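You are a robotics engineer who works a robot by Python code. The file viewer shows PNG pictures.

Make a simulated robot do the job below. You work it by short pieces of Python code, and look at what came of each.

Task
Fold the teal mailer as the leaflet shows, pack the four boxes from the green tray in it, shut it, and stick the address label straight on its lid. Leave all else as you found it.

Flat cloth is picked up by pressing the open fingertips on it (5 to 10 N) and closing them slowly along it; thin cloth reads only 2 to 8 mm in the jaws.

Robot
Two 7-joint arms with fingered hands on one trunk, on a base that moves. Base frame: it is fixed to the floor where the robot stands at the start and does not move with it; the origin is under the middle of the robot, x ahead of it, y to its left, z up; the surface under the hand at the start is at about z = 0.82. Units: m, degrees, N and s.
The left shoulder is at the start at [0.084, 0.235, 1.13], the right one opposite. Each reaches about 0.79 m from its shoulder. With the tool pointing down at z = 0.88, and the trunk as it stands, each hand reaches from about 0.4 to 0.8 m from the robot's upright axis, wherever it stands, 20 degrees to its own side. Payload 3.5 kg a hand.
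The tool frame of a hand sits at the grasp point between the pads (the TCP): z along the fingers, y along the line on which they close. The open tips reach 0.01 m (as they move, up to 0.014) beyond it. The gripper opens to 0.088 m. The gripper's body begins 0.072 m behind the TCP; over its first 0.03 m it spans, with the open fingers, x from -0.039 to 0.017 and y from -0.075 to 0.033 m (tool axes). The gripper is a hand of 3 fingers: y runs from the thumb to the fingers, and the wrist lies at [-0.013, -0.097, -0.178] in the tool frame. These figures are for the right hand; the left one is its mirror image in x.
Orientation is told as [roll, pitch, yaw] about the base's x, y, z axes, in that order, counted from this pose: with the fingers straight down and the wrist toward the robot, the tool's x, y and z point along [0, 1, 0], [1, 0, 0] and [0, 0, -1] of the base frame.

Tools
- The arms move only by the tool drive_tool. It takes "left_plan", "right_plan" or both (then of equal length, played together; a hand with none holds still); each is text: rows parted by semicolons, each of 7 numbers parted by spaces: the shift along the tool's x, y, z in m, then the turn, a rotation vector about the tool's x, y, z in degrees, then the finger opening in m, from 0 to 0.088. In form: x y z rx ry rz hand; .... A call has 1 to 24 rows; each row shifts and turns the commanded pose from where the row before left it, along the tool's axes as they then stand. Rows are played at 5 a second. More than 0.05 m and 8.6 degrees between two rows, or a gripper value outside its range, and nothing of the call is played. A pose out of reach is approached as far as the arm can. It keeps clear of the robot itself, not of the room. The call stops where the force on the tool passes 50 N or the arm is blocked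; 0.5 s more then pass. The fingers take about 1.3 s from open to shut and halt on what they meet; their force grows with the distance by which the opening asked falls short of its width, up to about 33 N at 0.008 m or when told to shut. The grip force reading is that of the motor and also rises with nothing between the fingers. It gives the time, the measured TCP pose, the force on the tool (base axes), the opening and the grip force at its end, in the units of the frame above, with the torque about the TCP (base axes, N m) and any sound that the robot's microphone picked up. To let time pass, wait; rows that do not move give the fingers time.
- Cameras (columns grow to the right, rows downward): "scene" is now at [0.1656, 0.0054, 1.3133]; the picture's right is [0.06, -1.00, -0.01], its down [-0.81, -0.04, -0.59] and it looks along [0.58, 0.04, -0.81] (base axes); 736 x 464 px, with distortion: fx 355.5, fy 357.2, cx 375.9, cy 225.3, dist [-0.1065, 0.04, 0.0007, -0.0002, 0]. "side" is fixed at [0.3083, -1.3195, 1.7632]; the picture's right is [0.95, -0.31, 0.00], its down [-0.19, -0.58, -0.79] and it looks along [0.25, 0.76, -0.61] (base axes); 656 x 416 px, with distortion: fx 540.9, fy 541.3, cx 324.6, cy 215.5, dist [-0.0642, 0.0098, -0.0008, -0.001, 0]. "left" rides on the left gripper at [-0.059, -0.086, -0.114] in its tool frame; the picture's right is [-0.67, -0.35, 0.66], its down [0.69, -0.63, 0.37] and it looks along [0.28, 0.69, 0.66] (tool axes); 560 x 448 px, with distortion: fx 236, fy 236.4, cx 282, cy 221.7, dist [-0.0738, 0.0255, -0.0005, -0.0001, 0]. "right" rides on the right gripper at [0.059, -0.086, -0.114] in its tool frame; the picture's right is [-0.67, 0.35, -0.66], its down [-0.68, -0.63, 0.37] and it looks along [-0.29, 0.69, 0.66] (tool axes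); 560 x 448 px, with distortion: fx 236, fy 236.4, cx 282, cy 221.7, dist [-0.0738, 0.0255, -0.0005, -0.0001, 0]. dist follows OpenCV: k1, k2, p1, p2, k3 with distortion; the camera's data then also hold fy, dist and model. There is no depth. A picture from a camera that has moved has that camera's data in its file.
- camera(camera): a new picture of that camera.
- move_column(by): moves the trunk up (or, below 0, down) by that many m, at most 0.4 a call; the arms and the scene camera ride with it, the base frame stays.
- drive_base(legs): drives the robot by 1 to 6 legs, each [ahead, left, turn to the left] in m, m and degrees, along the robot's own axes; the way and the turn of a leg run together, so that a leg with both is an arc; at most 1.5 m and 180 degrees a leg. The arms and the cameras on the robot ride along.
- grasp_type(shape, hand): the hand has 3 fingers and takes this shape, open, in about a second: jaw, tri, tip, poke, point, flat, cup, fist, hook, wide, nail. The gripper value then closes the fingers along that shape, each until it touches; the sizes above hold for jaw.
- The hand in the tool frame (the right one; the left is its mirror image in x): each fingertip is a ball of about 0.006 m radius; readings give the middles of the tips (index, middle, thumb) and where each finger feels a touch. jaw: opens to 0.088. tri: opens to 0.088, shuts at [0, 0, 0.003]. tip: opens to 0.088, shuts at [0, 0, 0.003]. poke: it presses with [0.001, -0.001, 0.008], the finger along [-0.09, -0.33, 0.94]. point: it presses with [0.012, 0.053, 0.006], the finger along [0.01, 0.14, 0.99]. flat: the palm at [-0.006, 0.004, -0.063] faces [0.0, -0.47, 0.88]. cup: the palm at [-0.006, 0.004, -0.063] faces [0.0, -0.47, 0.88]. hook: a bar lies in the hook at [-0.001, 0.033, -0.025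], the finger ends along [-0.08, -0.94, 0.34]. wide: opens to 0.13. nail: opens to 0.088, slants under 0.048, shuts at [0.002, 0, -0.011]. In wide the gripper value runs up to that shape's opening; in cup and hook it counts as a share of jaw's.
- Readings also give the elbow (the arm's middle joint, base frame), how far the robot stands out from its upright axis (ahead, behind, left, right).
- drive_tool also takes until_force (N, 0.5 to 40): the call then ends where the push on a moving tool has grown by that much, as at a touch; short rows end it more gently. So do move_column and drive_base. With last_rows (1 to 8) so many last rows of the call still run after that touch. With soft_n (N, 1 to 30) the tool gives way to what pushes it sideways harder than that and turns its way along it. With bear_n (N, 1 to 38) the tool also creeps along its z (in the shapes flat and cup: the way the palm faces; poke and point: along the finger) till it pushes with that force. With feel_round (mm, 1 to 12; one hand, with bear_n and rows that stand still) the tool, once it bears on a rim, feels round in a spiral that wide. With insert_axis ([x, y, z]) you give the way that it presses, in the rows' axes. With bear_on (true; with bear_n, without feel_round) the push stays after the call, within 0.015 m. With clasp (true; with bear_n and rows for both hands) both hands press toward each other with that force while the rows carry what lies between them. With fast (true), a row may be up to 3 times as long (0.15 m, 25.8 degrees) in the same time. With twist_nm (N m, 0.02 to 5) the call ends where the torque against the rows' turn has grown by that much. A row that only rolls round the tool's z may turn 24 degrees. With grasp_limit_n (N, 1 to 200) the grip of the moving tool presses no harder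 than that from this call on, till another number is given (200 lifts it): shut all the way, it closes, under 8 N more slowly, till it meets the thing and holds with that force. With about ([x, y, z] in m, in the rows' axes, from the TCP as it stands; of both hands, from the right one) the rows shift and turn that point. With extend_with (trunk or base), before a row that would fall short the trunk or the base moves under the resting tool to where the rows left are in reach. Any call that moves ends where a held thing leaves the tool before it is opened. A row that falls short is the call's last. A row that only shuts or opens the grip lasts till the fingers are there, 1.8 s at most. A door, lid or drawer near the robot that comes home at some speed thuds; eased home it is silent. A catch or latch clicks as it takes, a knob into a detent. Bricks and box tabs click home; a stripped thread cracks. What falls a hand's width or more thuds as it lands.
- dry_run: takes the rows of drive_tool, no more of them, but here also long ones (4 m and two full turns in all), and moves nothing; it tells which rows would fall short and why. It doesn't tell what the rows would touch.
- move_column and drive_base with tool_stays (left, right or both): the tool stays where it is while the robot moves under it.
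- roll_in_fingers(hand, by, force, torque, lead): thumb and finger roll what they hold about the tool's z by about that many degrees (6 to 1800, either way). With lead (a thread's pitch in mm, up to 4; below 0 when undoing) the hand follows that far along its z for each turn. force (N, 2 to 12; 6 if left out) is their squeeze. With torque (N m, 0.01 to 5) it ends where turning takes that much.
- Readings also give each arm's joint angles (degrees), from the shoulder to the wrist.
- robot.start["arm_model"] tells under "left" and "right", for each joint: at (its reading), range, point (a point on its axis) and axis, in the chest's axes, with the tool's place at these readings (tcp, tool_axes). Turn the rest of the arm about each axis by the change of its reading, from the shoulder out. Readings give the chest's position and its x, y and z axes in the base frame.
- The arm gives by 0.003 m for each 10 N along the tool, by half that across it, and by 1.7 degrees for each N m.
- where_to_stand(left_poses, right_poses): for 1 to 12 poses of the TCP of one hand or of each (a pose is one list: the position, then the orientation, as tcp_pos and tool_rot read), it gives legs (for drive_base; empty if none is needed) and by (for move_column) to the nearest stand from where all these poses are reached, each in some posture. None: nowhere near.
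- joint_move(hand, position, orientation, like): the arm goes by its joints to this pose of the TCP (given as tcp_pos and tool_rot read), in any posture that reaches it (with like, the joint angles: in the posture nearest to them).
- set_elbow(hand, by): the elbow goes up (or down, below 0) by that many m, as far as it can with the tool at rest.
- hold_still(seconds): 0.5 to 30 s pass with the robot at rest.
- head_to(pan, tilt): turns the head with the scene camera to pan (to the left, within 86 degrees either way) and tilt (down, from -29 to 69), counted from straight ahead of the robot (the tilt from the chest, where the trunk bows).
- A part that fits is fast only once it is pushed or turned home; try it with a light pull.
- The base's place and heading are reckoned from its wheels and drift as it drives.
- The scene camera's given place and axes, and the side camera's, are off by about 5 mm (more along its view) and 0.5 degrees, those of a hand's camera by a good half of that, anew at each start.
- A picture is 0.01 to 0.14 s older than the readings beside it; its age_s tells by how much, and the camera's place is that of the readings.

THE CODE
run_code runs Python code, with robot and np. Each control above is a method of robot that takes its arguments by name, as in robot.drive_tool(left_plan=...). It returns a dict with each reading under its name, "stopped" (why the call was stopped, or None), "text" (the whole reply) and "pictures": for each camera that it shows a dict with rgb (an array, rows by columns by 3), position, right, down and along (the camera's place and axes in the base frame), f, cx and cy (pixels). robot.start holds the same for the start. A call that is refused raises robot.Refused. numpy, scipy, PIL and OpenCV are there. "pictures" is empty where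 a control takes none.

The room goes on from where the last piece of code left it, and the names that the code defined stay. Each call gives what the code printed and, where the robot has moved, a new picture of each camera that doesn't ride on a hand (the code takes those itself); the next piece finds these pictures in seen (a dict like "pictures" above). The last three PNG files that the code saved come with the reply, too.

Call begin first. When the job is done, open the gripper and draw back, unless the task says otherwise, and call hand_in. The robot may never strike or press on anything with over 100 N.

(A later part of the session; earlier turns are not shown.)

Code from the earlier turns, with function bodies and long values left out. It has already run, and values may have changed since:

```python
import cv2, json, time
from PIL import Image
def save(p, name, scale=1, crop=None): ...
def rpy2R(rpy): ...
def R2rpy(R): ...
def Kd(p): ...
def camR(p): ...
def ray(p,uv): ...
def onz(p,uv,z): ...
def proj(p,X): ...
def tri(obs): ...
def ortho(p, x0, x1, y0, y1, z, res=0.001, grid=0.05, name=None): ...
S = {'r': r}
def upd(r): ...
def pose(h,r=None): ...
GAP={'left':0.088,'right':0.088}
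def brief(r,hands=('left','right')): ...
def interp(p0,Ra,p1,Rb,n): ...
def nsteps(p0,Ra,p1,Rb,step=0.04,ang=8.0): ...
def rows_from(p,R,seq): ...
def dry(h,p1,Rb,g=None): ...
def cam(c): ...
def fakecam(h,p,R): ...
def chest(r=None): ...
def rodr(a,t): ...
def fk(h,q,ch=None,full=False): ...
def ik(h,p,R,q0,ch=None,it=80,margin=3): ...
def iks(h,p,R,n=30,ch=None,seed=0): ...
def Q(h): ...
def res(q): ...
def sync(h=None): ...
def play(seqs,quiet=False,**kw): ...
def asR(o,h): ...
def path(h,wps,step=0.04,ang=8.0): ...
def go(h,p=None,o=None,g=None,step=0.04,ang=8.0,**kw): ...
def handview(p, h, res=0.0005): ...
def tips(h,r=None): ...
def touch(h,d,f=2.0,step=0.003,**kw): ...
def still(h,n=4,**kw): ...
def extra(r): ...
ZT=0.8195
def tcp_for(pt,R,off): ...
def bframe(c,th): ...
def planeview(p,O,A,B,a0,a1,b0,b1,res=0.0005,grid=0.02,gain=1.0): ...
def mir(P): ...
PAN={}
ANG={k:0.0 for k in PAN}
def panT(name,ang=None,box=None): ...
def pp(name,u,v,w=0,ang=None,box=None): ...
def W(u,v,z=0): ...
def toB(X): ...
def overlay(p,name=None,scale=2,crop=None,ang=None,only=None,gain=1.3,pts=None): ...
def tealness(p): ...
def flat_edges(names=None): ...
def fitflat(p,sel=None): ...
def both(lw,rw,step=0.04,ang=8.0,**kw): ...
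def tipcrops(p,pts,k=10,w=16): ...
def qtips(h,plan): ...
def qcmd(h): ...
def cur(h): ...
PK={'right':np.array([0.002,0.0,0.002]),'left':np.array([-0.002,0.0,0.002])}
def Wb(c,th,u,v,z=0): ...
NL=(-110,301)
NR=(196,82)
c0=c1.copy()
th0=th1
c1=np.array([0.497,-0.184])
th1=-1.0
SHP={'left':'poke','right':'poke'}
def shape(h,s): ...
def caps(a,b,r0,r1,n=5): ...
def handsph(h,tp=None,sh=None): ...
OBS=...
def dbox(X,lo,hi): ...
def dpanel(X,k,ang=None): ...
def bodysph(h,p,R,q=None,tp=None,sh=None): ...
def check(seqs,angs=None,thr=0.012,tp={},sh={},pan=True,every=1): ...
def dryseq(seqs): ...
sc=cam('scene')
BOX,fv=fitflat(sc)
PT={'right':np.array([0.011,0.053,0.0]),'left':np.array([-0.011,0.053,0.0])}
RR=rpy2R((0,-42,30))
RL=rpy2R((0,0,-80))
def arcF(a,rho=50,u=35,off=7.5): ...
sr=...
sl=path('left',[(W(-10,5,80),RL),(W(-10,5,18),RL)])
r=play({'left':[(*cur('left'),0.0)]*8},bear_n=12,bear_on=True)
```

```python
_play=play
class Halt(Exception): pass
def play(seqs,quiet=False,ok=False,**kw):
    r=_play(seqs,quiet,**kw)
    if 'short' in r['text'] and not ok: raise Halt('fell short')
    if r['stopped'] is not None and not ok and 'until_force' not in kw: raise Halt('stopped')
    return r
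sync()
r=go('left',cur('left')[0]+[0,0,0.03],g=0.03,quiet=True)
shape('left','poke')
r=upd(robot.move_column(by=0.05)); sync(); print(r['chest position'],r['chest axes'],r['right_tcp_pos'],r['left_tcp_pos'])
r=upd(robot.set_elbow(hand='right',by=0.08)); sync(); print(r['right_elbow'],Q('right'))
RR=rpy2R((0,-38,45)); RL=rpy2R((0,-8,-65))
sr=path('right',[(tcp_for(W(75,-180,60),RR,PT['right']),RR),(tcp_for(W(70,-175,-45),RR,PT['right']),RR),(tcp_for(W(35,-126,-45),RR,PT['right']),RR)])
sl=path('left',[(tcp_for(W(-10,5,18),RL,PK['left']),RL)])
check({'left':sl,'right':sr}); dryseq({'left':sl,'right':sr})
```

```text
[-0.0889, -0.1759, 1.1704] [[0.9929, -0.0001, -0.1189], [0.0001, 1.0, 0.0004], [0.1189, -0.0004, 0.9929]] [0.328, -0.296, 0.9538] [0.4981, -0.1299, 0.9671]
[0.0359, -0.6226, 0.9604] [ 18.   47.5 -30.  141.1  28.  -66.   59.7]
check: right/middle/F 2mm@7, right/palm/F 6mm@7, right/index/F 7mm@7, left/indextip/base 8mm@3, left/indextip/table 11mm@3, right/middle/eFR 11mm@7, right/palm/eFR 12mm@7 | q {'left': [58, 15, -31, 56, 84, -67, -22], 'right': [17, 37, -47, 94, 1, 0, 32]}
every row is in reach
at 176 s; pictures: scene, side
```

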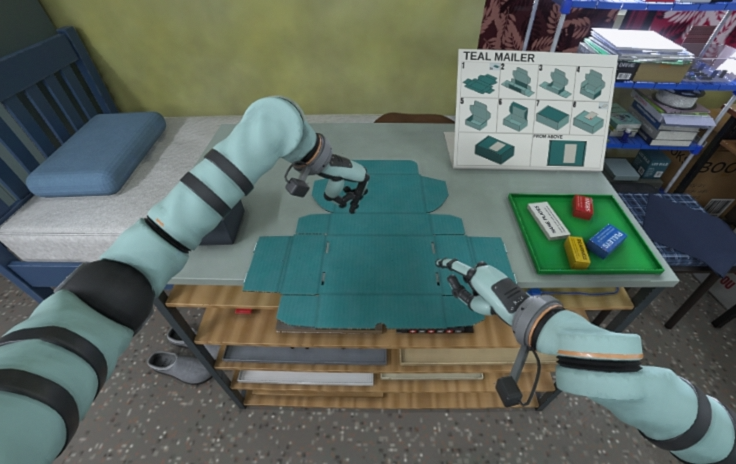

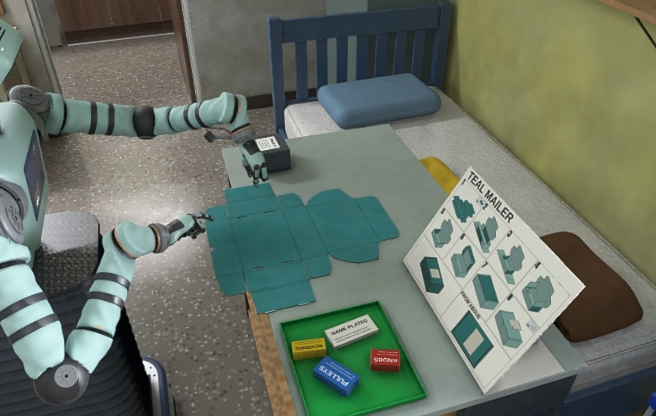

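```python
sc=cam('scene'); b2,fv=fitflat(sc); print(b2,fv)
sr=path('right',[(tcp_for(W(75,-180,60),RR,PT['right']),RR),(tcp_for(W(70,-180,-45),RR,PT['right']),RR),(tcp_for(W(35,-138,-45),RR,PT['right']),RR)])
r=play({'left':sl,'right':sr})
r=touch('left',(0,0,-0.014),2.5,step=0.002,quiet=True)
r=play({'left':[(*cur('left'),0.088)]*8},bear_n=10,bear_on=True)
print(toB(tips('right')),toB(tips('left')[0]),r['right_elbow'],Q('right'))
save(cam('right'),'a.png',2)
```

```text
{'c': array([ 0.5008, -0.1851]), 'th': np.float64(-0.40088018376605294)} -0.1994299292564392
t=179.2 stopped=None
 L p=[0.5063, -0.1729, 0.8428] rot=[0.2, -7.9, -65.0] F=[-0.5, 0.0, 0.1] T=[0.03, -0.01, 0.02] gap=0.0002 gf=0.1
 R p=[0.3398, -0.2564, 0.7415] rot=[0.3, -38.1, 44.8] F=[-0.2, 0.8, 0.1] T=[-0.02, 0.04, 0.0] gap=0.0000 gf=0.1
  >> left joints allow a turn about the tool's z of: [30.0, -130.0]
  >> right joints allow a turn about the tool's z of: [50.0, -250.0]
t=181.0 stopped=stopped in row 7 (left hand): the force on the tool changed by as much as was asked; the commanded pose now lies on the row's line, as far along as the tool got
 L p=[0.5077, -0.1726, 0.8315] rot=[0.2, -7.9, -65.0] F=[0.2, -0.6, 0.4] T=[0.01, -0.01, 0.01] gap=0.0002 gf=0.1
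  >> left joints allow a turn about the tool's z of: [30.0, -130.0]
  >> stopped in row 7 (left hand): the force on the tool changed by as much as was asked; the commanded pose now lies on the row's line, as far along as the tool got
t=183.0 stopped=None
 L p=[0.5078, -0.1727, 0.8311] rot=[0.2, -8.2, -65.1] F=[-0.3, -0.4, 9.2] T=[-0.07, 0.03, -0.02] gap=0.0002 gf=0.1
  >> left_mean force: [-0.4, -0.67, 9.24]
  >> left_still pressing with: 10
  >> left_touch: [[-0.0039, 0.0027, 0.0091], -, -]
  >> right_mean force: [-0.04, 0.05, -0.12]
  >> left joints allow a turn about the tool's z of: [20.0, -130.0]
[[  34.5884 -139.3588  -44.7117]
 [ 102.3323 -180.3002  -44.2084]
 [  56.9819 -166.5382  -44.1555]] [-11.7483   6.0922   8.5123] [0.0151, -0.5782, 0.9223] [ 14.5  37.4 -45.8  96.4   2.4  -0.2  29.8]
at 183 s; pictures: scene, side, a.png
```

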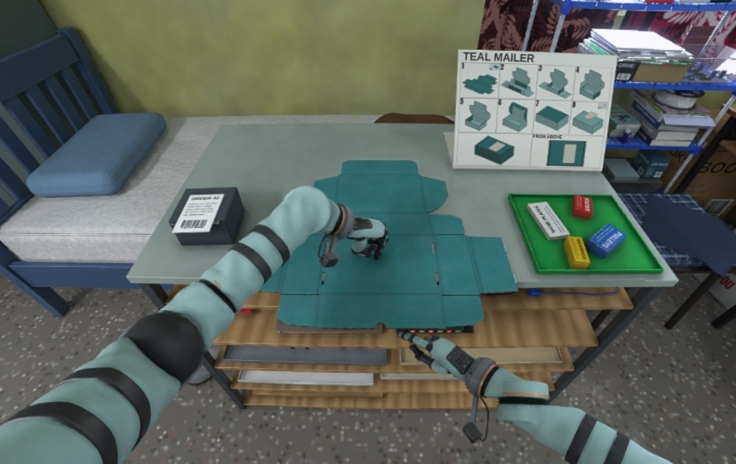

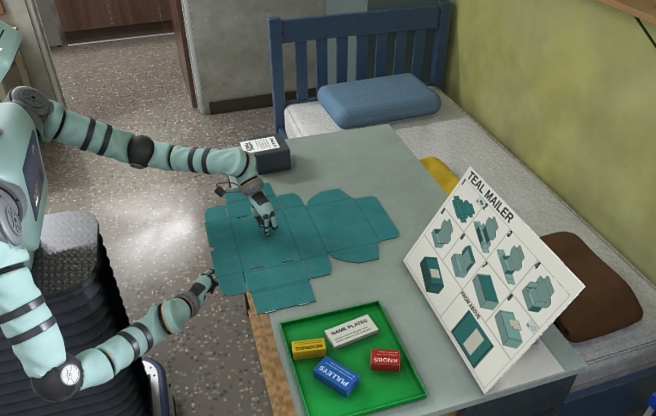

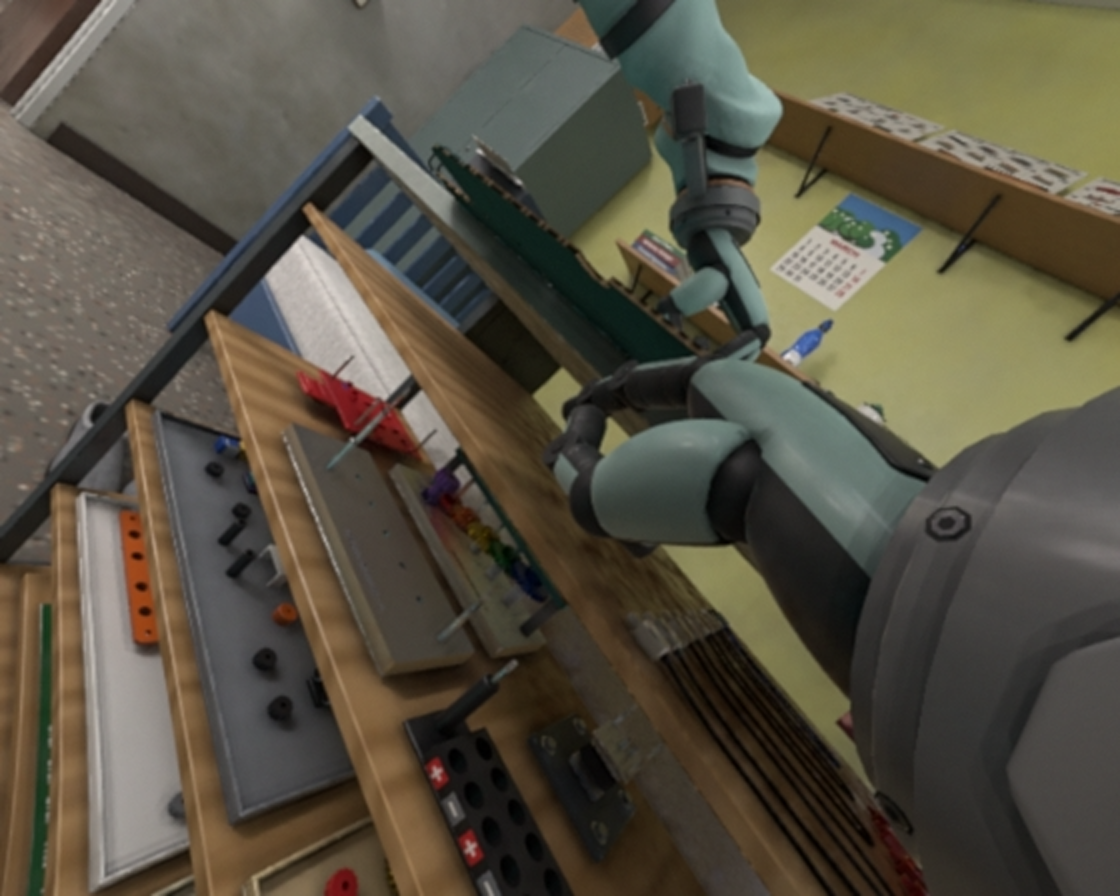

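```python
def mf(r,h):
    k=h+'_mean force'
    return np.array(r[k]) if k in r else np.array(r[h+'_ft_force'])
def tipgo(h,pts,R,off,step=0.006,hold=3,g=None,**kw):
    s=path(h,[(tcp_for(x,R,off),R,g) for x in pts],step=step); s+= [s[-1]]*hold
    return play({h:s},quiet=True,**kw)
r=tipgo('right',[W(35,-126,-35)],RR,PT['right'])
for a in (-10,5,20,40,60):
    r=tipgo('right',[arcF(a,52)],RR,PT['right'],hold=5); print(a,mf(r,'right'),mf(r,'left'),toB(tips('right')[0]),r.get('right_touch'))
    if np.linalg.norm(mf(r,'right'))>8: break
s60=cam('side'); 
r=tipgo('right',[arcF(a,52) for a in (40,20,0)],RR,PT['right'])
sd=cam('side')
Image.fromarray(np.hstack([overlay(x,scale=5,crop=(190,170,340,330),only=[]) for x in (s60,sd)])).save('a.png')
```

```text
-10 [-2.97  0.24 -2.39] [ 2.64 -0.07 10.34] [  34.8299 -127.5796  -14.2276] [None, [-0.0135, 0.0314, -0.0584], None]
5 [-1.09 -0.28 -3.6 ] [ 3.   -0.37 11.19] [  35.31   -130.5882   -3.8591] [[0.0084, 0.0496, -0.0398], None, None]
20 [-1.22  0.38 -3.48] [ 2.47 -0.46 10.01] [  35.1583 -126.9751   10.898 ] [[0.008, 0.0496, -0.0368], None, None]
40 [-2.46 -0.28 -3.33] [2.44 0.5  9.89] [  33.4801 -121.7879   29.1924] [[0.0074, 0.0499, -0.0352], None, None]
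60 [-3.73 -0.67 -3.7 ] [ 2.94  1.01 11.18] [  36.7075 -110.1229   40.315 ] [[0.0091, 0.058, -0.0022], None, None]
at 199 s; pictures: scene, side, a.png
```

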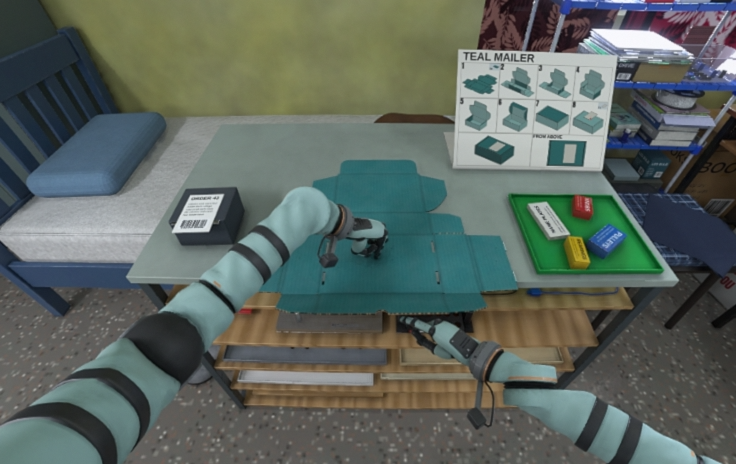

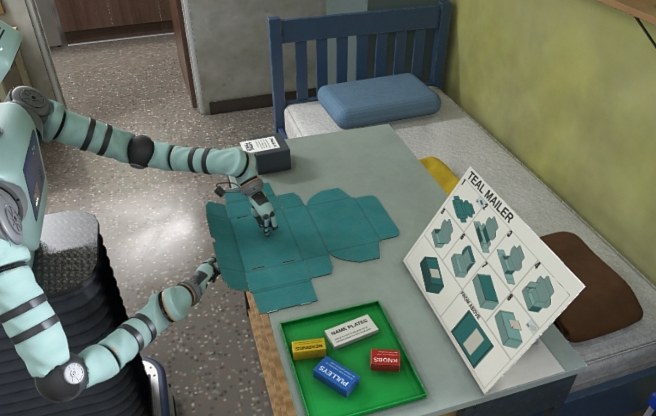

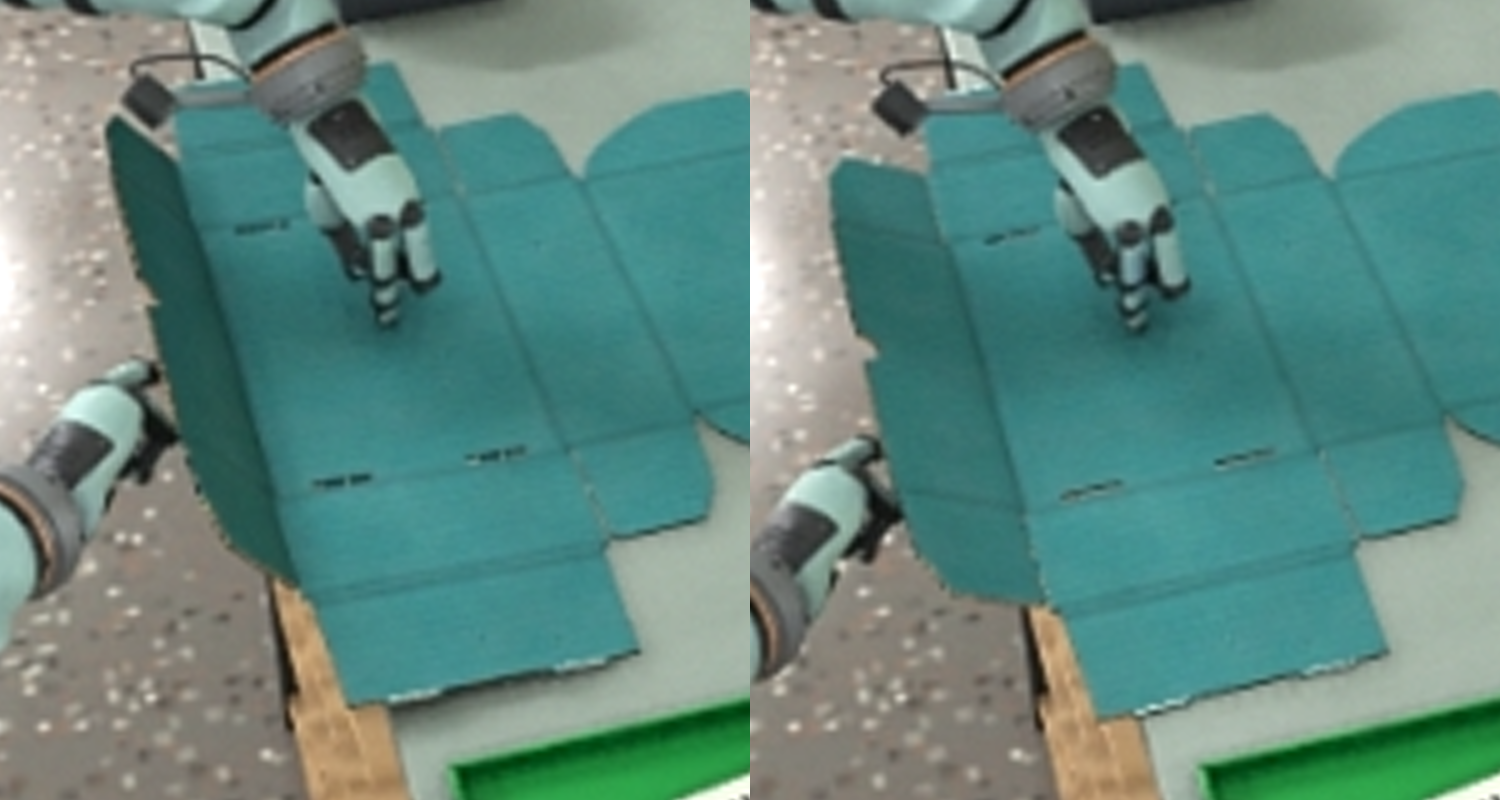

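```python
sc=cam('scene'); sel=lambda P:(P[:,1]>-70)
BOX,fv=fitflat(sc,sel); bs,fv2=fitflat(sd,sel); print(BOX,bs)
SDC=np.r_[BOX['c']-bs['c'],0]; SDth=BOX['th']-bs['th']; SDo=np.r_[bs['c'],0]
def fixside(p):
    q=dict(p); Rz=rodr(np.array([0,0,1.]),np.radians(SDth)); q['position']=SDo+SDC+Rz@(np.array(p['position'])-SDo)
    for k in ('right','down','along'): q[k]=Rz@np.array(p[k])
    return q
def cam(c):
    p=robot.camera(camera=c)['pictures'][c]; return fixside(p) if c=='side' else p
sd=cam('side')
def fan(p,name,panel,angs,scale,crop,show=None):
    ims=[]
    for a in angs:
        A=dict(ANG); A[panel]=a; im=overlay(p,None,scale,crop,A,show).copy(); cv2.putText(im,'%s %g'%(panel,a),(5,20),0,0.7,(255,255,0),2); ims.append(im)
    im=np.hstack(ims)
    if name: Image.fromarray(im).save(name)
    return im
_=fan(sd,'a.png','F',(25,32,39),5,(195,170,300,330))
```

```text
{'c': array([ 0.5022, -0.1864]), 'th': np.float64(0.47821825811280383)} {'c': array([ 0.5067, -0.1924]), 'th': np.float64(-0.5880880615426316)}
at 199 s; pictures: a.png
```

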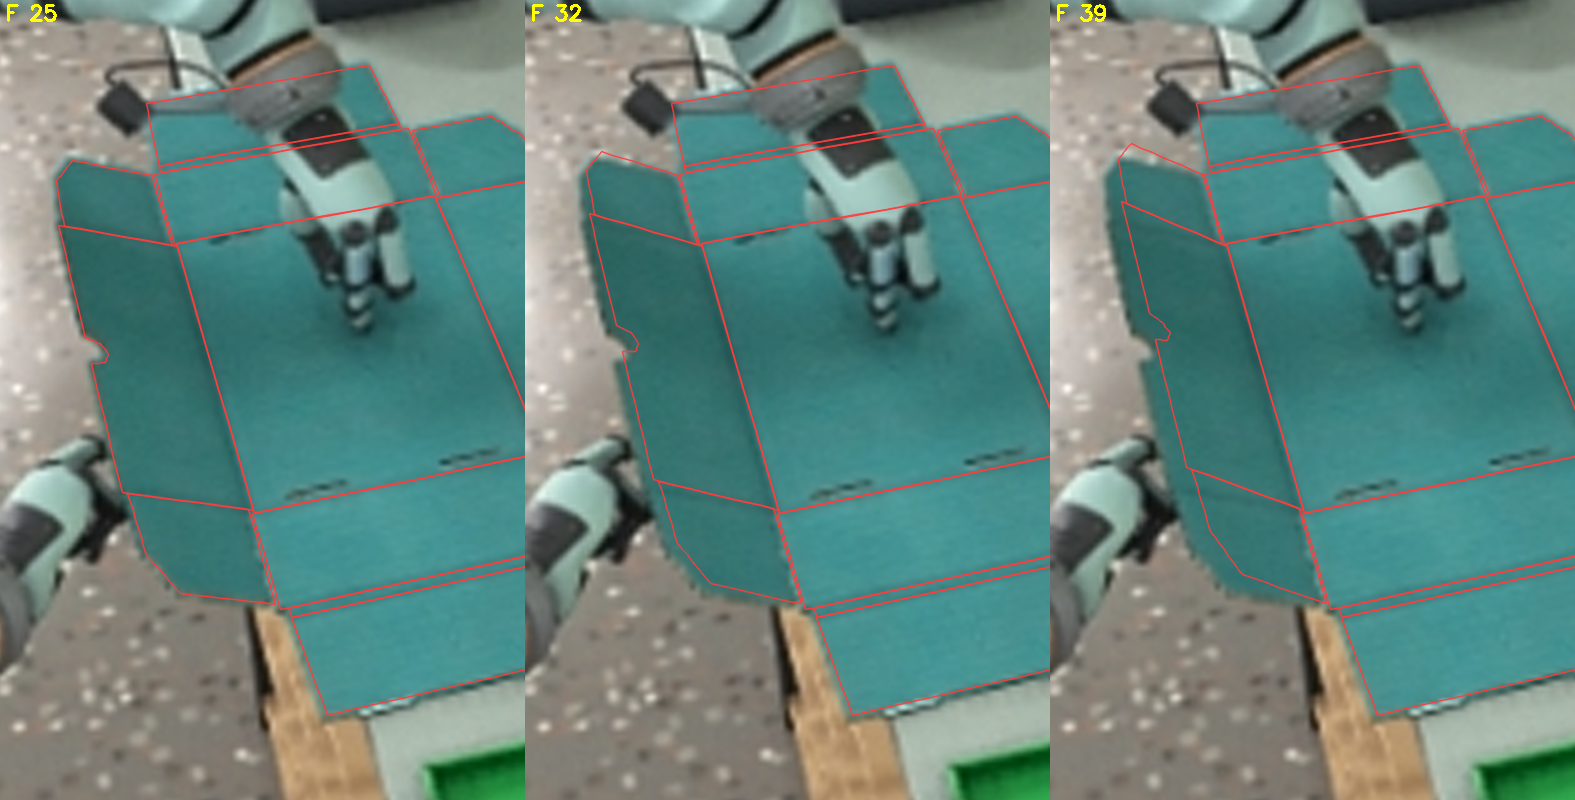

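```python
r=still('right',5); print(mf(r,'right'),r.get('right_touch'))
r=tipgo('right',[W(35,-135,-35)],RR,PT['right']); print(mf(r,'right'),r.get('right_touch'))
sd=cam('side'); im0=fan(sd,None,'F',(25,),5,(195,170,300,330))
r=play({'left':[(*cur('left'),0.088)]*6},bear_n=17,bear_on=True,quiet=True); print(mf(r,'left'),r['left_fingertips'])
r=tipgo('right',[arcF(a,55) for a in (0,20,40)],RR,PT['right'])
for a in (60,75,90,105):
    r=tipgo('right',[arcF(a,55)],RR,PT['right'],hold=5); print(a,mf(r,'right'),mf(r,'left'),toB(tips('right')[0]),r.get('right_touch'),toB(tips('left')[0]))
    if np.linalg.norm(mf(r,'right'))>10: break
sd=cam('side'); im1=fan(sd,None,'F',(105,),5,(195,170,300,330))
r=tipgo('right',[arcF(a,55) for a in (90,70,50,35)],RR,PT['right']); print(mf(r,'right'),r.get('right_touch'))
sd=cam('side'); im2=fan(sd,None,'F',(70,),5,(195,170,300,330))
Image.fromarray(np.hstack([im0,im1,im2])).save('a.png')
```

```text
[-0.05 -0.16  0.03] None
[ 0.11 -0.15 -0.02] None
[-2.24  2.77 17.06] [[-0.0008, 0.0033, 0.0033], [0.0075, -0.0028, -0.0406], [-0.0054, -0.0029, -0.0338]]
60 [-3.13 -0.54 -4.32] [-1.18  2.8  17.89] [  35.4552 -112.4918   44.5279] [[0.0089, 0.059, -0.0021], None, None] [-10.317    4.5231   9.2643]
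75 [-3.67 -0.24 -2.85] [-0.07  3.03 17.45] [  33.9678 -100.3278   53.4351] [[0.0088, 0.0598, 0.0044], None, None] [-9.601   6.0188  9.4702]
90 [-3.58  0.12 -1.52] [ 0.4   2.14 17.19] [ 34.4911 -88.1525  56.0539] [[0.0093, 0.0592, 0.0047], None, None] [-9.5001  6.118   9.3702]
105 [-3.97  0.24 -0.23] [ 1.04  2.23 16.93] [ 35.7022 -69.959   57.3938] [[0.0076, 0.0584, 0.0034], None, None] [-9.5017  6.1224  9.3672]
[-0.01  0.19  0.03] None
at 220 s; pictures: scene, side, a.png
```

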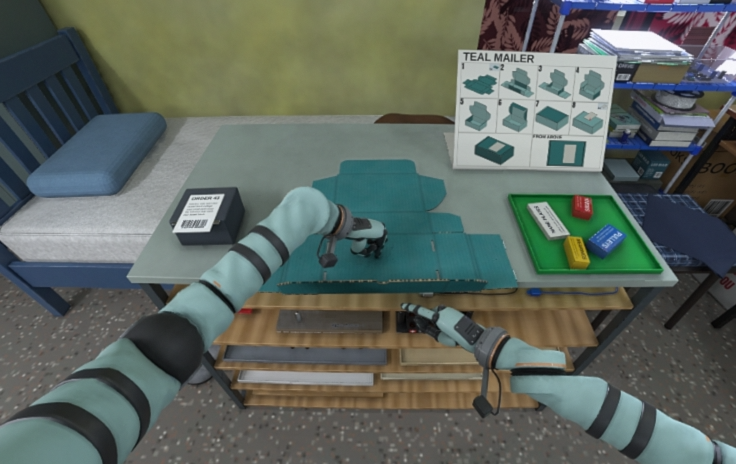

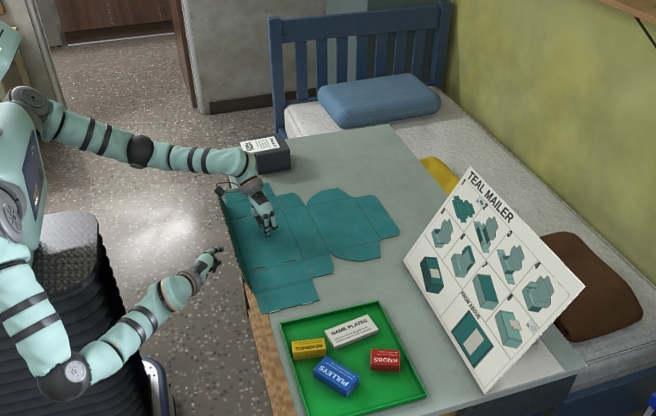

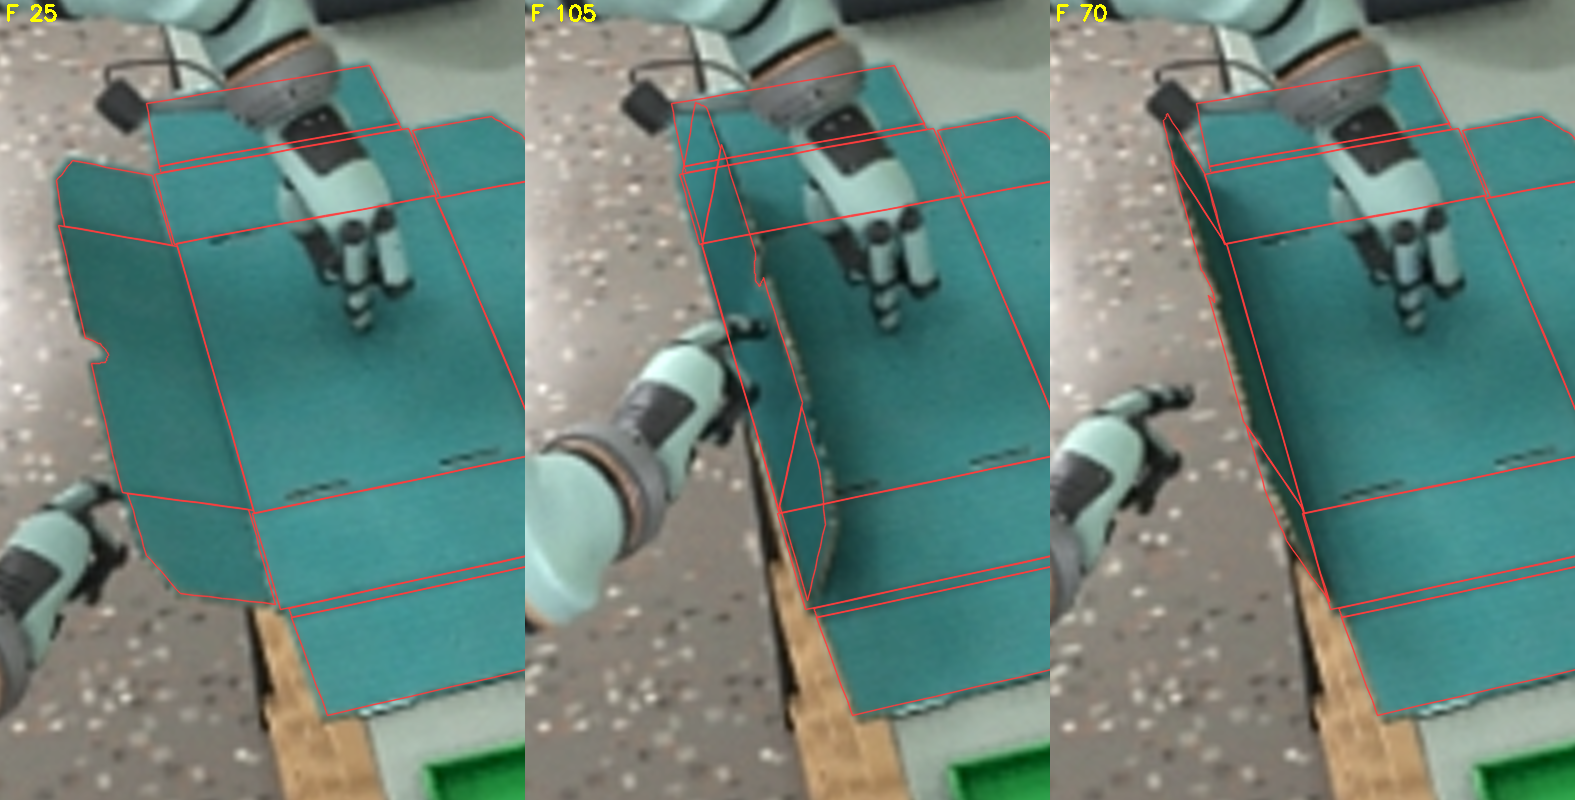

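```python
ANG['F']=70
FL={'right':np.array([-0.009,0.084,-0.012]),'left':np.array([0.009,0.084,-0.012])}
cp,cR=chest()
for bxx in (0.05,0.10):
  ch=(cp+[bxx+0.098,0,-0.03],cR)
  for nm,pt,rpy,off in [('under',W(135,240,14),(20,-20,65),FL['right']),('up',W(135,110,160),(20,-20,100),FL['right']),('wall70',W(80,104,48),(0,-25,115),PT['right']),('wall125',W(80,50,50),(0,-15,115),PT['right'])]:
    R=rpy2R(rpy); o=iks('right',tcp_for(pt,R,off),R,12,ch)
    print(bxx,nm,len(o),[(round(a[0]),np.round(a[1]).astype(int).tolist(),np.round(a[2],2).tolist()) for a in o[:2]])
```

```text
0.05 under 0 []
0.05 up 0 []
0.05 wall70 0 []
0.05 wall125 10 [(44, [73, 37, -69, 46, -78, 101, 47], [0.39, -0.51, 1.07]), (44, [64, 31, -39, 46, -111, 116, 46], [0.38, -0.5, 1.03])]
0.1 under 0 []
0.1 up 4 [(36, [76, 47, -66, 42, -83, 128, 50], [0.43, -0.55, 1.1]), (30, [71, 44, -51, 42, -100, 134, 50], [0.43, -0.55, 1.08])]
0.1 wall70 10 [(23, [76, 29, -82, 25, -63, 114, 27], [0.45, -0.46, 1.06]), (23, [69, 25, -42, 25, -106, 123, 28], [0.44, -0.46, 1.04])]
0.1 wall125 9 [(50, [53, 35, -32, 69, -114, 113, 59], [0.39, -0.54, 0.99]), (37, [90, 48, -110, 70, -32, 76, 45], [0.44, -0.54, 1.15])]
at 220 s; pictures: none, as the robot has not moved
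```

```python
sd=cam('side'); im0=fan(sd,None,'F',(70,),5,(195,170,300,330))
r=tipgo('right',[arcF(a,55) for a in (50,65,80,95,105)],RR,PT['right'])
for a in (114,122):
    r=tipgo('right',[arcF(a,55)],RR,PT['right'],hold=5); print(a,mf(r,'right'),mf(r,'left'),toB(tips('right')[0]),r.get('right_touch'),r.get('left_touch'))
    if np.linalg.norm(mf(r,'right'))>10: break
sd=cam('side'); im1=fan(sd,None,'F',(122,),5,(195,170,300,330))
r=tipgo('right',[arcF(a,55) for a in (105,90,75,60)],RR,PT['right']); print(mf(r,'right'),r.get('right_touch'))
sd=cam('side'); im2=fan(sd,None,'F',(88,),5,(195,170,300,330))
Image.fromarray(np.hstack([im0,im1,im2])).save('a.png')
```

```text
114 [-3.05 -0.56 -0.44] [ 0.65  1.9  17.12] [ 33.2366 -63.3312  56.3872] [[0.0093, 0.0587, 0.0031], None, None] [[-0.0034, 0.0072, 0.0086], None, None]
122 [-3.5   0.39  1.2 ] [ 1.12  1.9  17.01] [ 35.3418 -55.2562  52.8277] [[0.0091, 0.058, 0.0041], None, None] [[-0.0028, 0.0062, 0.0093], None, None]
[-0.09  0.07 -0.05] None
at 231 s; pictures: scene, side, a.png
```

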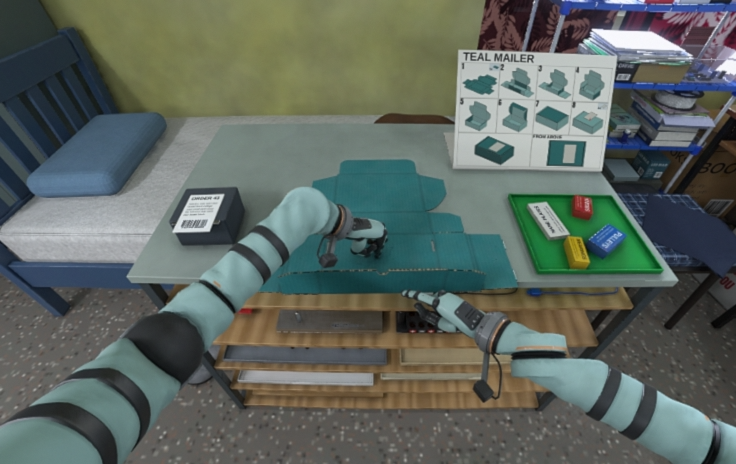

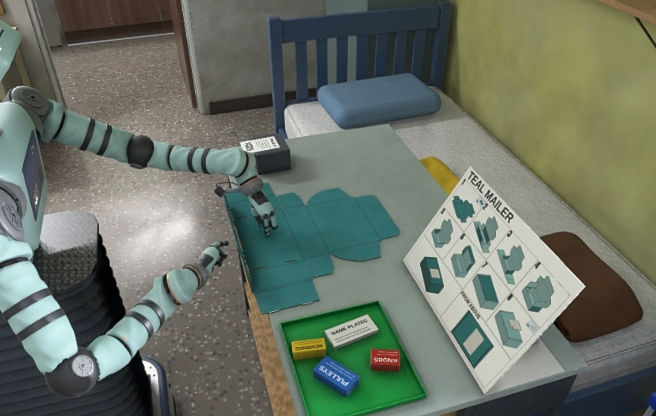

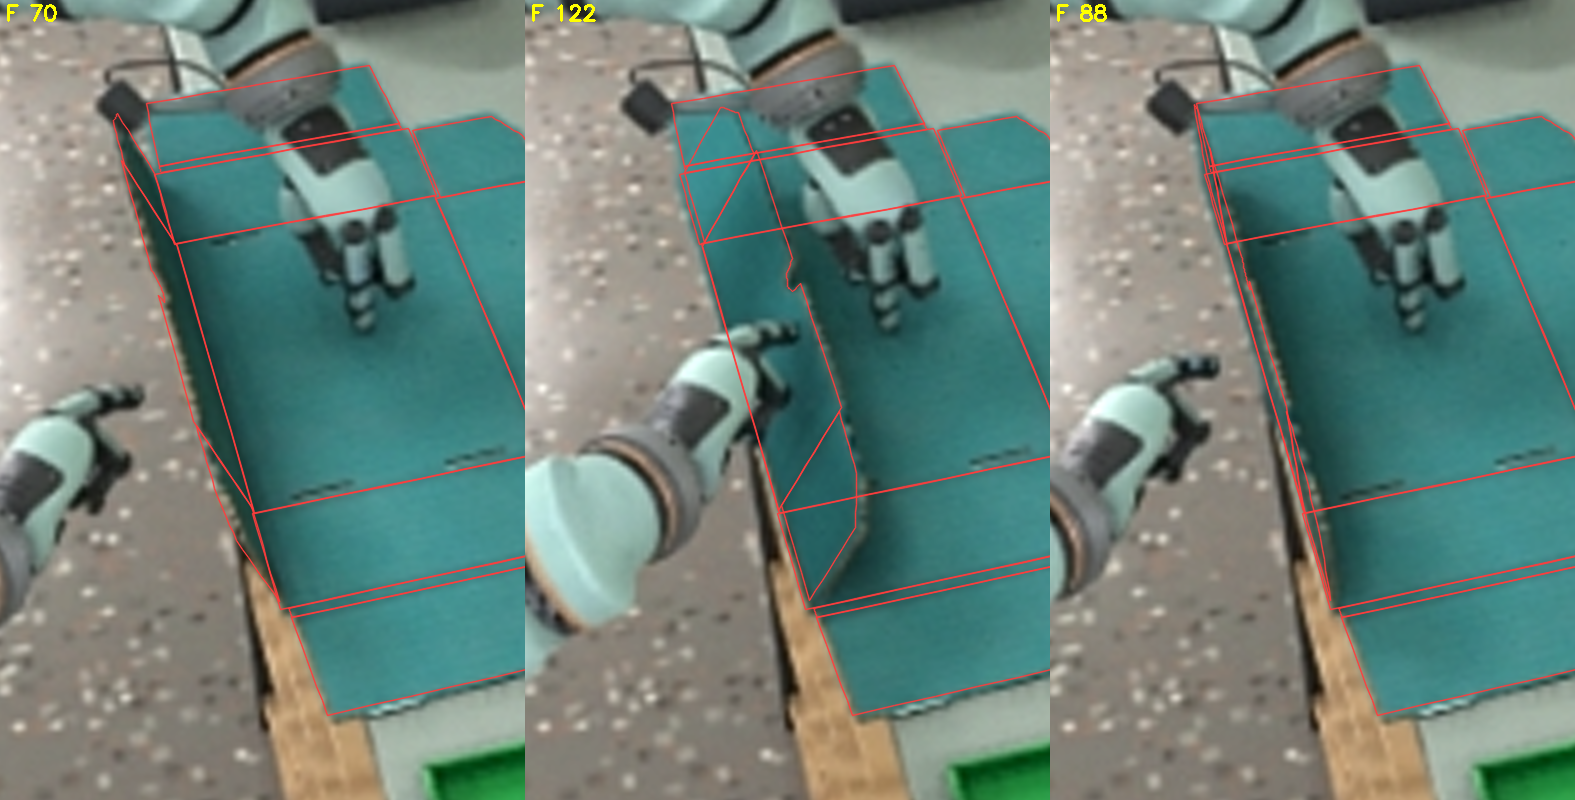

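```python
ANG['F']=89
sync('left')
r=go('right',cur('right')[0]+[-0.01,-0.10,0.03],quiet=True)
r=go('right',(0.36,-0.50,1.0),(0,-15,35),quiet=True)
r=go('left',cur('left')[0]+[0,0,0.03],quiet=True)
r=go('left',(0.42,-0.06,1.0),(0,0,-20),quiet=True)
r=upd(robot.drive_base(legs=[[0.08,0,0]])); sync(); print(r['robot x, y, heading'])
shape('left','jaw')
upd(robot.head_to(pan=0,tilt=46))
sc=cam('scene'); BOX,fv=fitflat(sc,lambda P:(P[:,1]>-20)); print(BOX,fv)
def outline3(ang=None,box=None):
    X=[]
    for k in PAN:
        R,t=panT(k,ang,box); P=np.array([R@(np.array([*a,0])/1000.)+t for a in PAN[k][3]])
        X.append(np.vstack([np.linspace(P[i],P[(i+1)%len(P)],6) for i in range(len(P))]))
    return np.vstack(X)
OB2={'dispenser':((0.55,0.125,ZT-1),(0.66,0.245,0.91)),'tray':((0.455,-0.78,ZT-1),(0.71,-0.495,0.857)),'leaflet':((0.815,-0.83,ZT-1),(1.02,-0.385,1.1))}
def clr(c,th): 
    X=outline3(None,dict(c=np.array(c),th=th)); return {k:round(1000*dbox(X,*v).min()) for k,v in OB2.items()}
TP=[((0.502,-0.186),0),((0.495,-0.168),-15),((0.495,-0.155),-30),((0.50,-0.135),-45),((0.515,-0.105),-60),((0.53,-0.085),-75),((0.54,-0.08),-90)]
for c,th in TP: print(c,th,clr(c,th))
_=overlay(sc,'a.png',3,(150,100,620,380))
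```

```text
[-0.0185, -0.1733, -0.1]
{'c': array([ 0.5024, -0.1859]), 'th': np.float64(0.888523819467907)} -0.21990787982940674
(0.502, -0.186) 0 {'dispenser': 49, 'tray': 47, 'leaflet': 56}
(0.495, -0.168) -15 {'dispenser': 36, 'tray': 56, 'leaflet': 34}
(0.495, -0.155) -30 {'dispenser': 18, 'tray': 62, 'leaflet': 36}
(0.5, -0.135) -45 {'dispenser': 25, 'tray': 43, 'leaflet': 42}
(0.515, -0.105) -60 {'dispenser': 56, 'tray': 37, 'leaflet': 47}
(0.53, -0.085) -75 {'dispenser': 92, 'tray': 43, 'leaflet': 100}
(0.54, -0.08) -90 {'dispenser': 128, 'tray': 57, 'leaflet': 114}
at 241 s; pictures: scene, side, a.png
```

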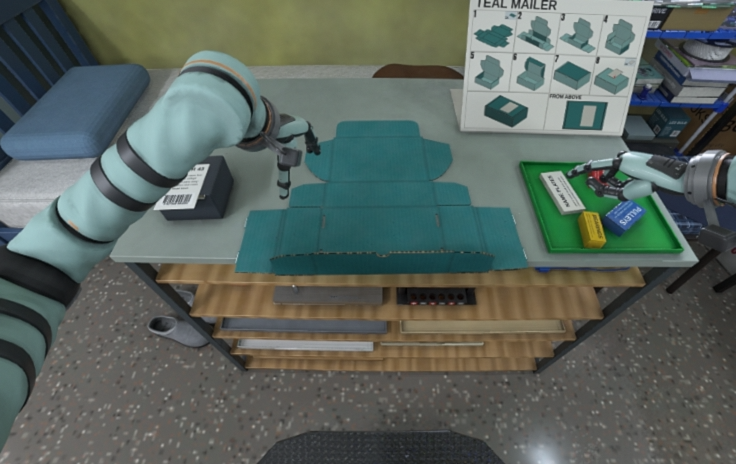

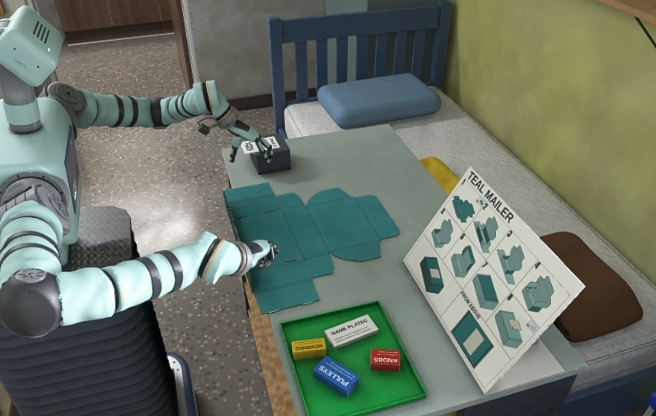

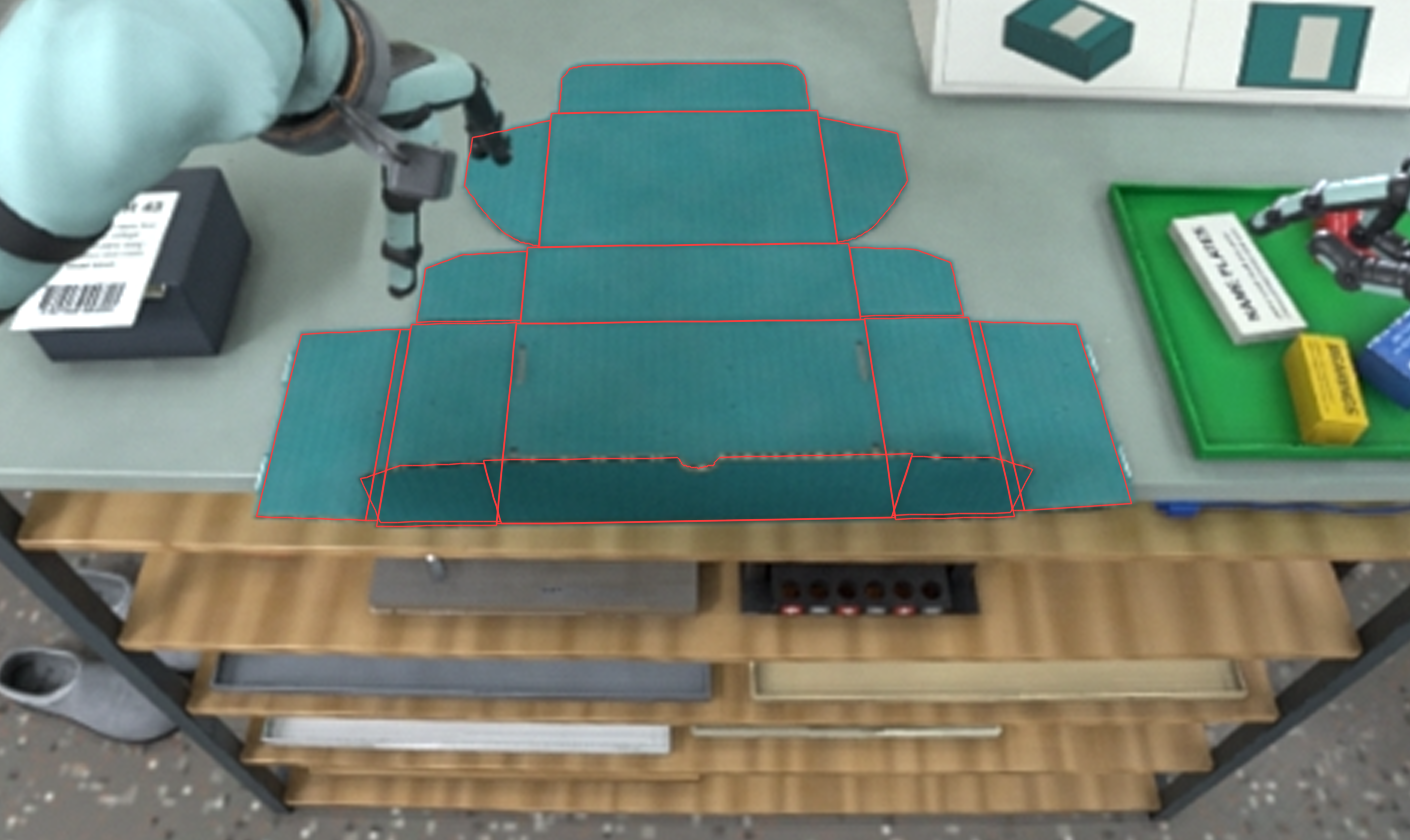

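```python
RL=rpy2R((0,0,BOX['th']))
sl=path('left',[(W(-35,-76,120),RL,0.045),(W(-35,-76,50),RL,0.045)],step=0.02)
dryseq({'left':sl})
r=play({'left':sl})
r=play({'left':[(*cur('left'),g) for g in (0.03,0.02,0.012,0.006,0.0,0.0,0.0,0.0)]},grasp_limit_n=10)
print(r['left_fingertips'],toB(tips('left')))
save(cam('left'),'a.png',2)
```

```text
every row is in reach
t=243.9 stopped=None
 L p=[0.4272, -0.1531, 0.8694] rot=[-0.1, 0.0, 0.9] F=[0.6, 1.2, 0.0] T=[0.01, 0.01, 0.0] gap=0.0445 gf=0.1
  >> left joints allow a turn about the tool's z of: [320.0, -40.0]
t=247.4 stopped=None
 L p=[0.4271, -0.1531, 0.8699] rot=[-0.1, 0.0, 0.9] F=[0.2, 0.5, 0.2] T=[-0.05, -0.01, 0.02] gap=0.0074 gf=10.0
  >> left_mean force: [-0.08, -0.14, 0.15]
  >> left_touch: [[-0.005, 0.0012, 0.0017], [0.0095, 0.0027, 0.0024], [-0.0005, -0.0003, 0.0009]]
  >> right_mean force: [-0.1, 0.13, 0.04]
  >> left joints allow a turn about the tool's z of: [320.0, -40.0]
[[-0.0049, 0.0061, 0.0026], [0.0092, 0.0071, 0.0019], [0.0004, -0.0052, 0.0012]] [[-29.0289 -68.7101  47.8086]
 [-43.1303 -67.7129  48.4839]
 [-34.3291 -80.0111  49.1993]]
at 247 s; pictures: scene, side, a.png
```

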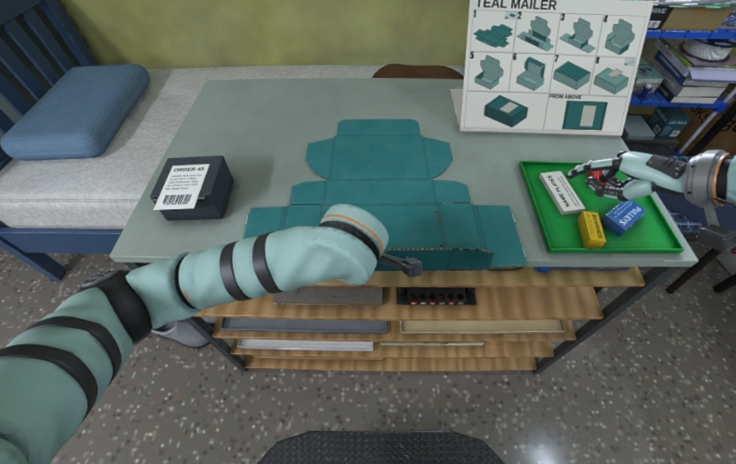

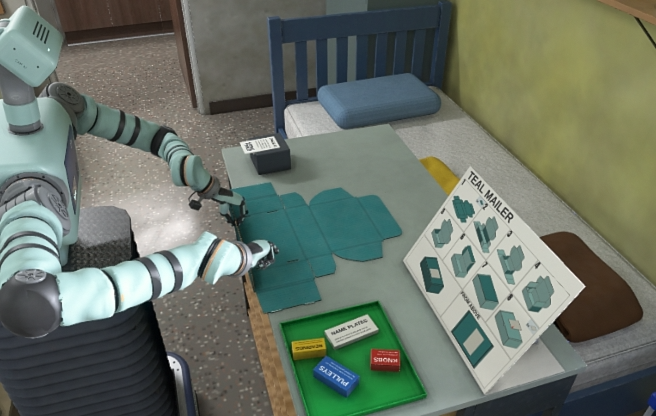

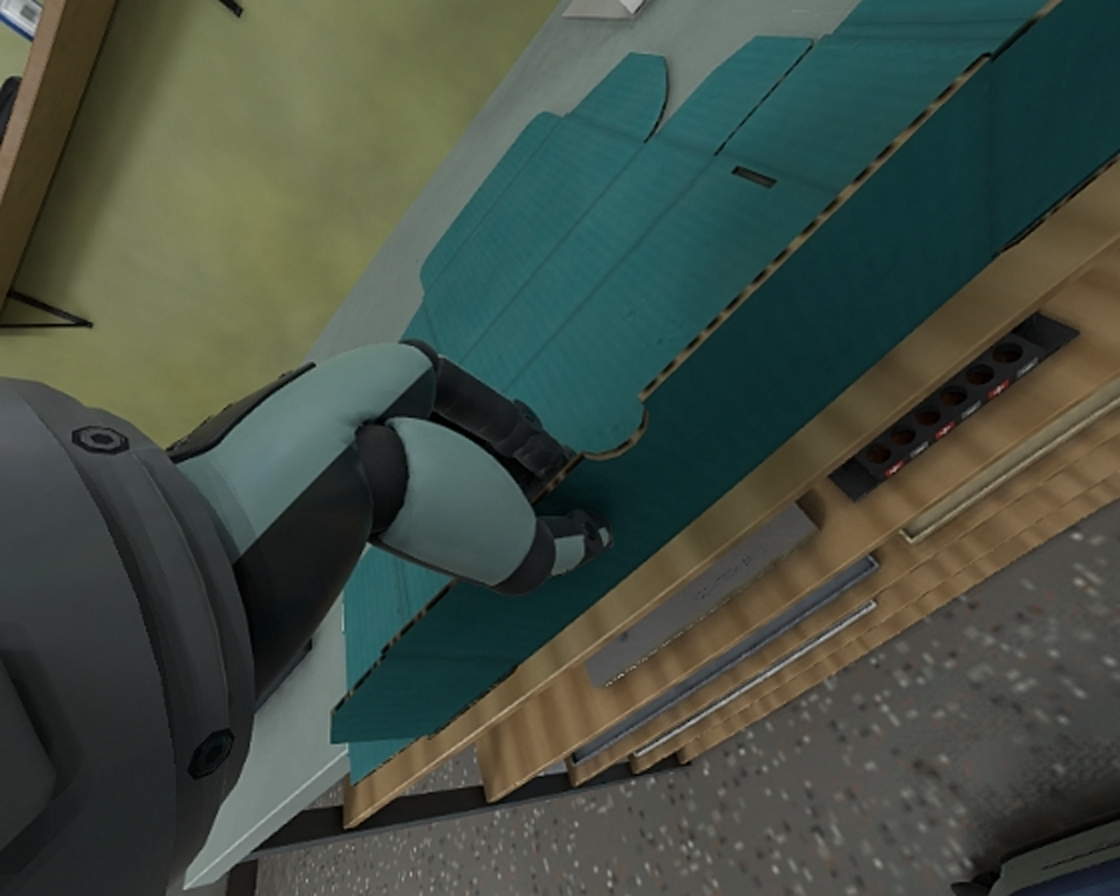

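```python
selb=lambda P:(P[:,1]>-20)
BOX,fv=fitflat(cam('scene'),selb); print(BOX,fv)
def relgrip(h):
    p,R=cur(h); O,B=bframe(BOX['c'],BOX['th']); return B.T@(p-O),B.T@R
def carry(h,G,wps,dz=0.0,step=0.008,dth=3.0,**kw):
    global BOX
    seq=[]; c,th=BOX['c'].copy(),BOX['th']
    for c1,th1 in wps:
        c1=np.array(c1); n=max(1,int(np.ceil(max(np.linalg.norm(c1-c)/step,abs(th1-th)/dth))))
        for t in np.arange(1,n+1)/n:
            O,B=bframe(c+(c1-c)*t,th+(th1-th)*t); seq.append((O+B@G[0]+[0,0,dz],B@G[1],GAP[h]))
        c,th=c1,th1
    check({h:seq},pan=False,every=3)
    r=play({h:seq},**kw); BOX=dict(c=c,th=th); return r
G=relgrip('left')
r=carry('left',G,TP[1:3],dz=0.001)
sc=cam('scene'); BOX,fv=fitflat(sc,selb); print(BOX,fv,clr(BOX['c'],BOX['th']))
_=overlay(sc,'a.png',3,(150,100,620,380))
```

```text
{'c': array([ 0.5086, -0.186 ]), 'th': np.float64(0.568225739633305)} -0.22438201308250427
check: clear | q {'left': [52, 49, -57, 117, 60, -79, 69]}
t=250.7 stopped=None
 L p=[0.4414, -0.0838, 0.8707] rot=[0.2, 0.0, -29.5] F=[-1.1, -0.5, 2.6] T=[-0.04, -0.02, 0.02] gap=0.0073 gf=10.5
  >> left_touch: [[-0.0062, 0.0033, 0.0031], -, [-0.0006, -0.0016, 0.0014]]
  >> left joints allow a turn about the tool's z of: [280.0, -60.0]
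{'c': array([ 0.5109, -0.1399]), 'th': np.float64(-15.628402443024356)} -0.20806171000003815 {'dispenser': 9, 'tray': 84, 'leaflet': 57}
at 251 s; pictures: scene, side, a.png
```

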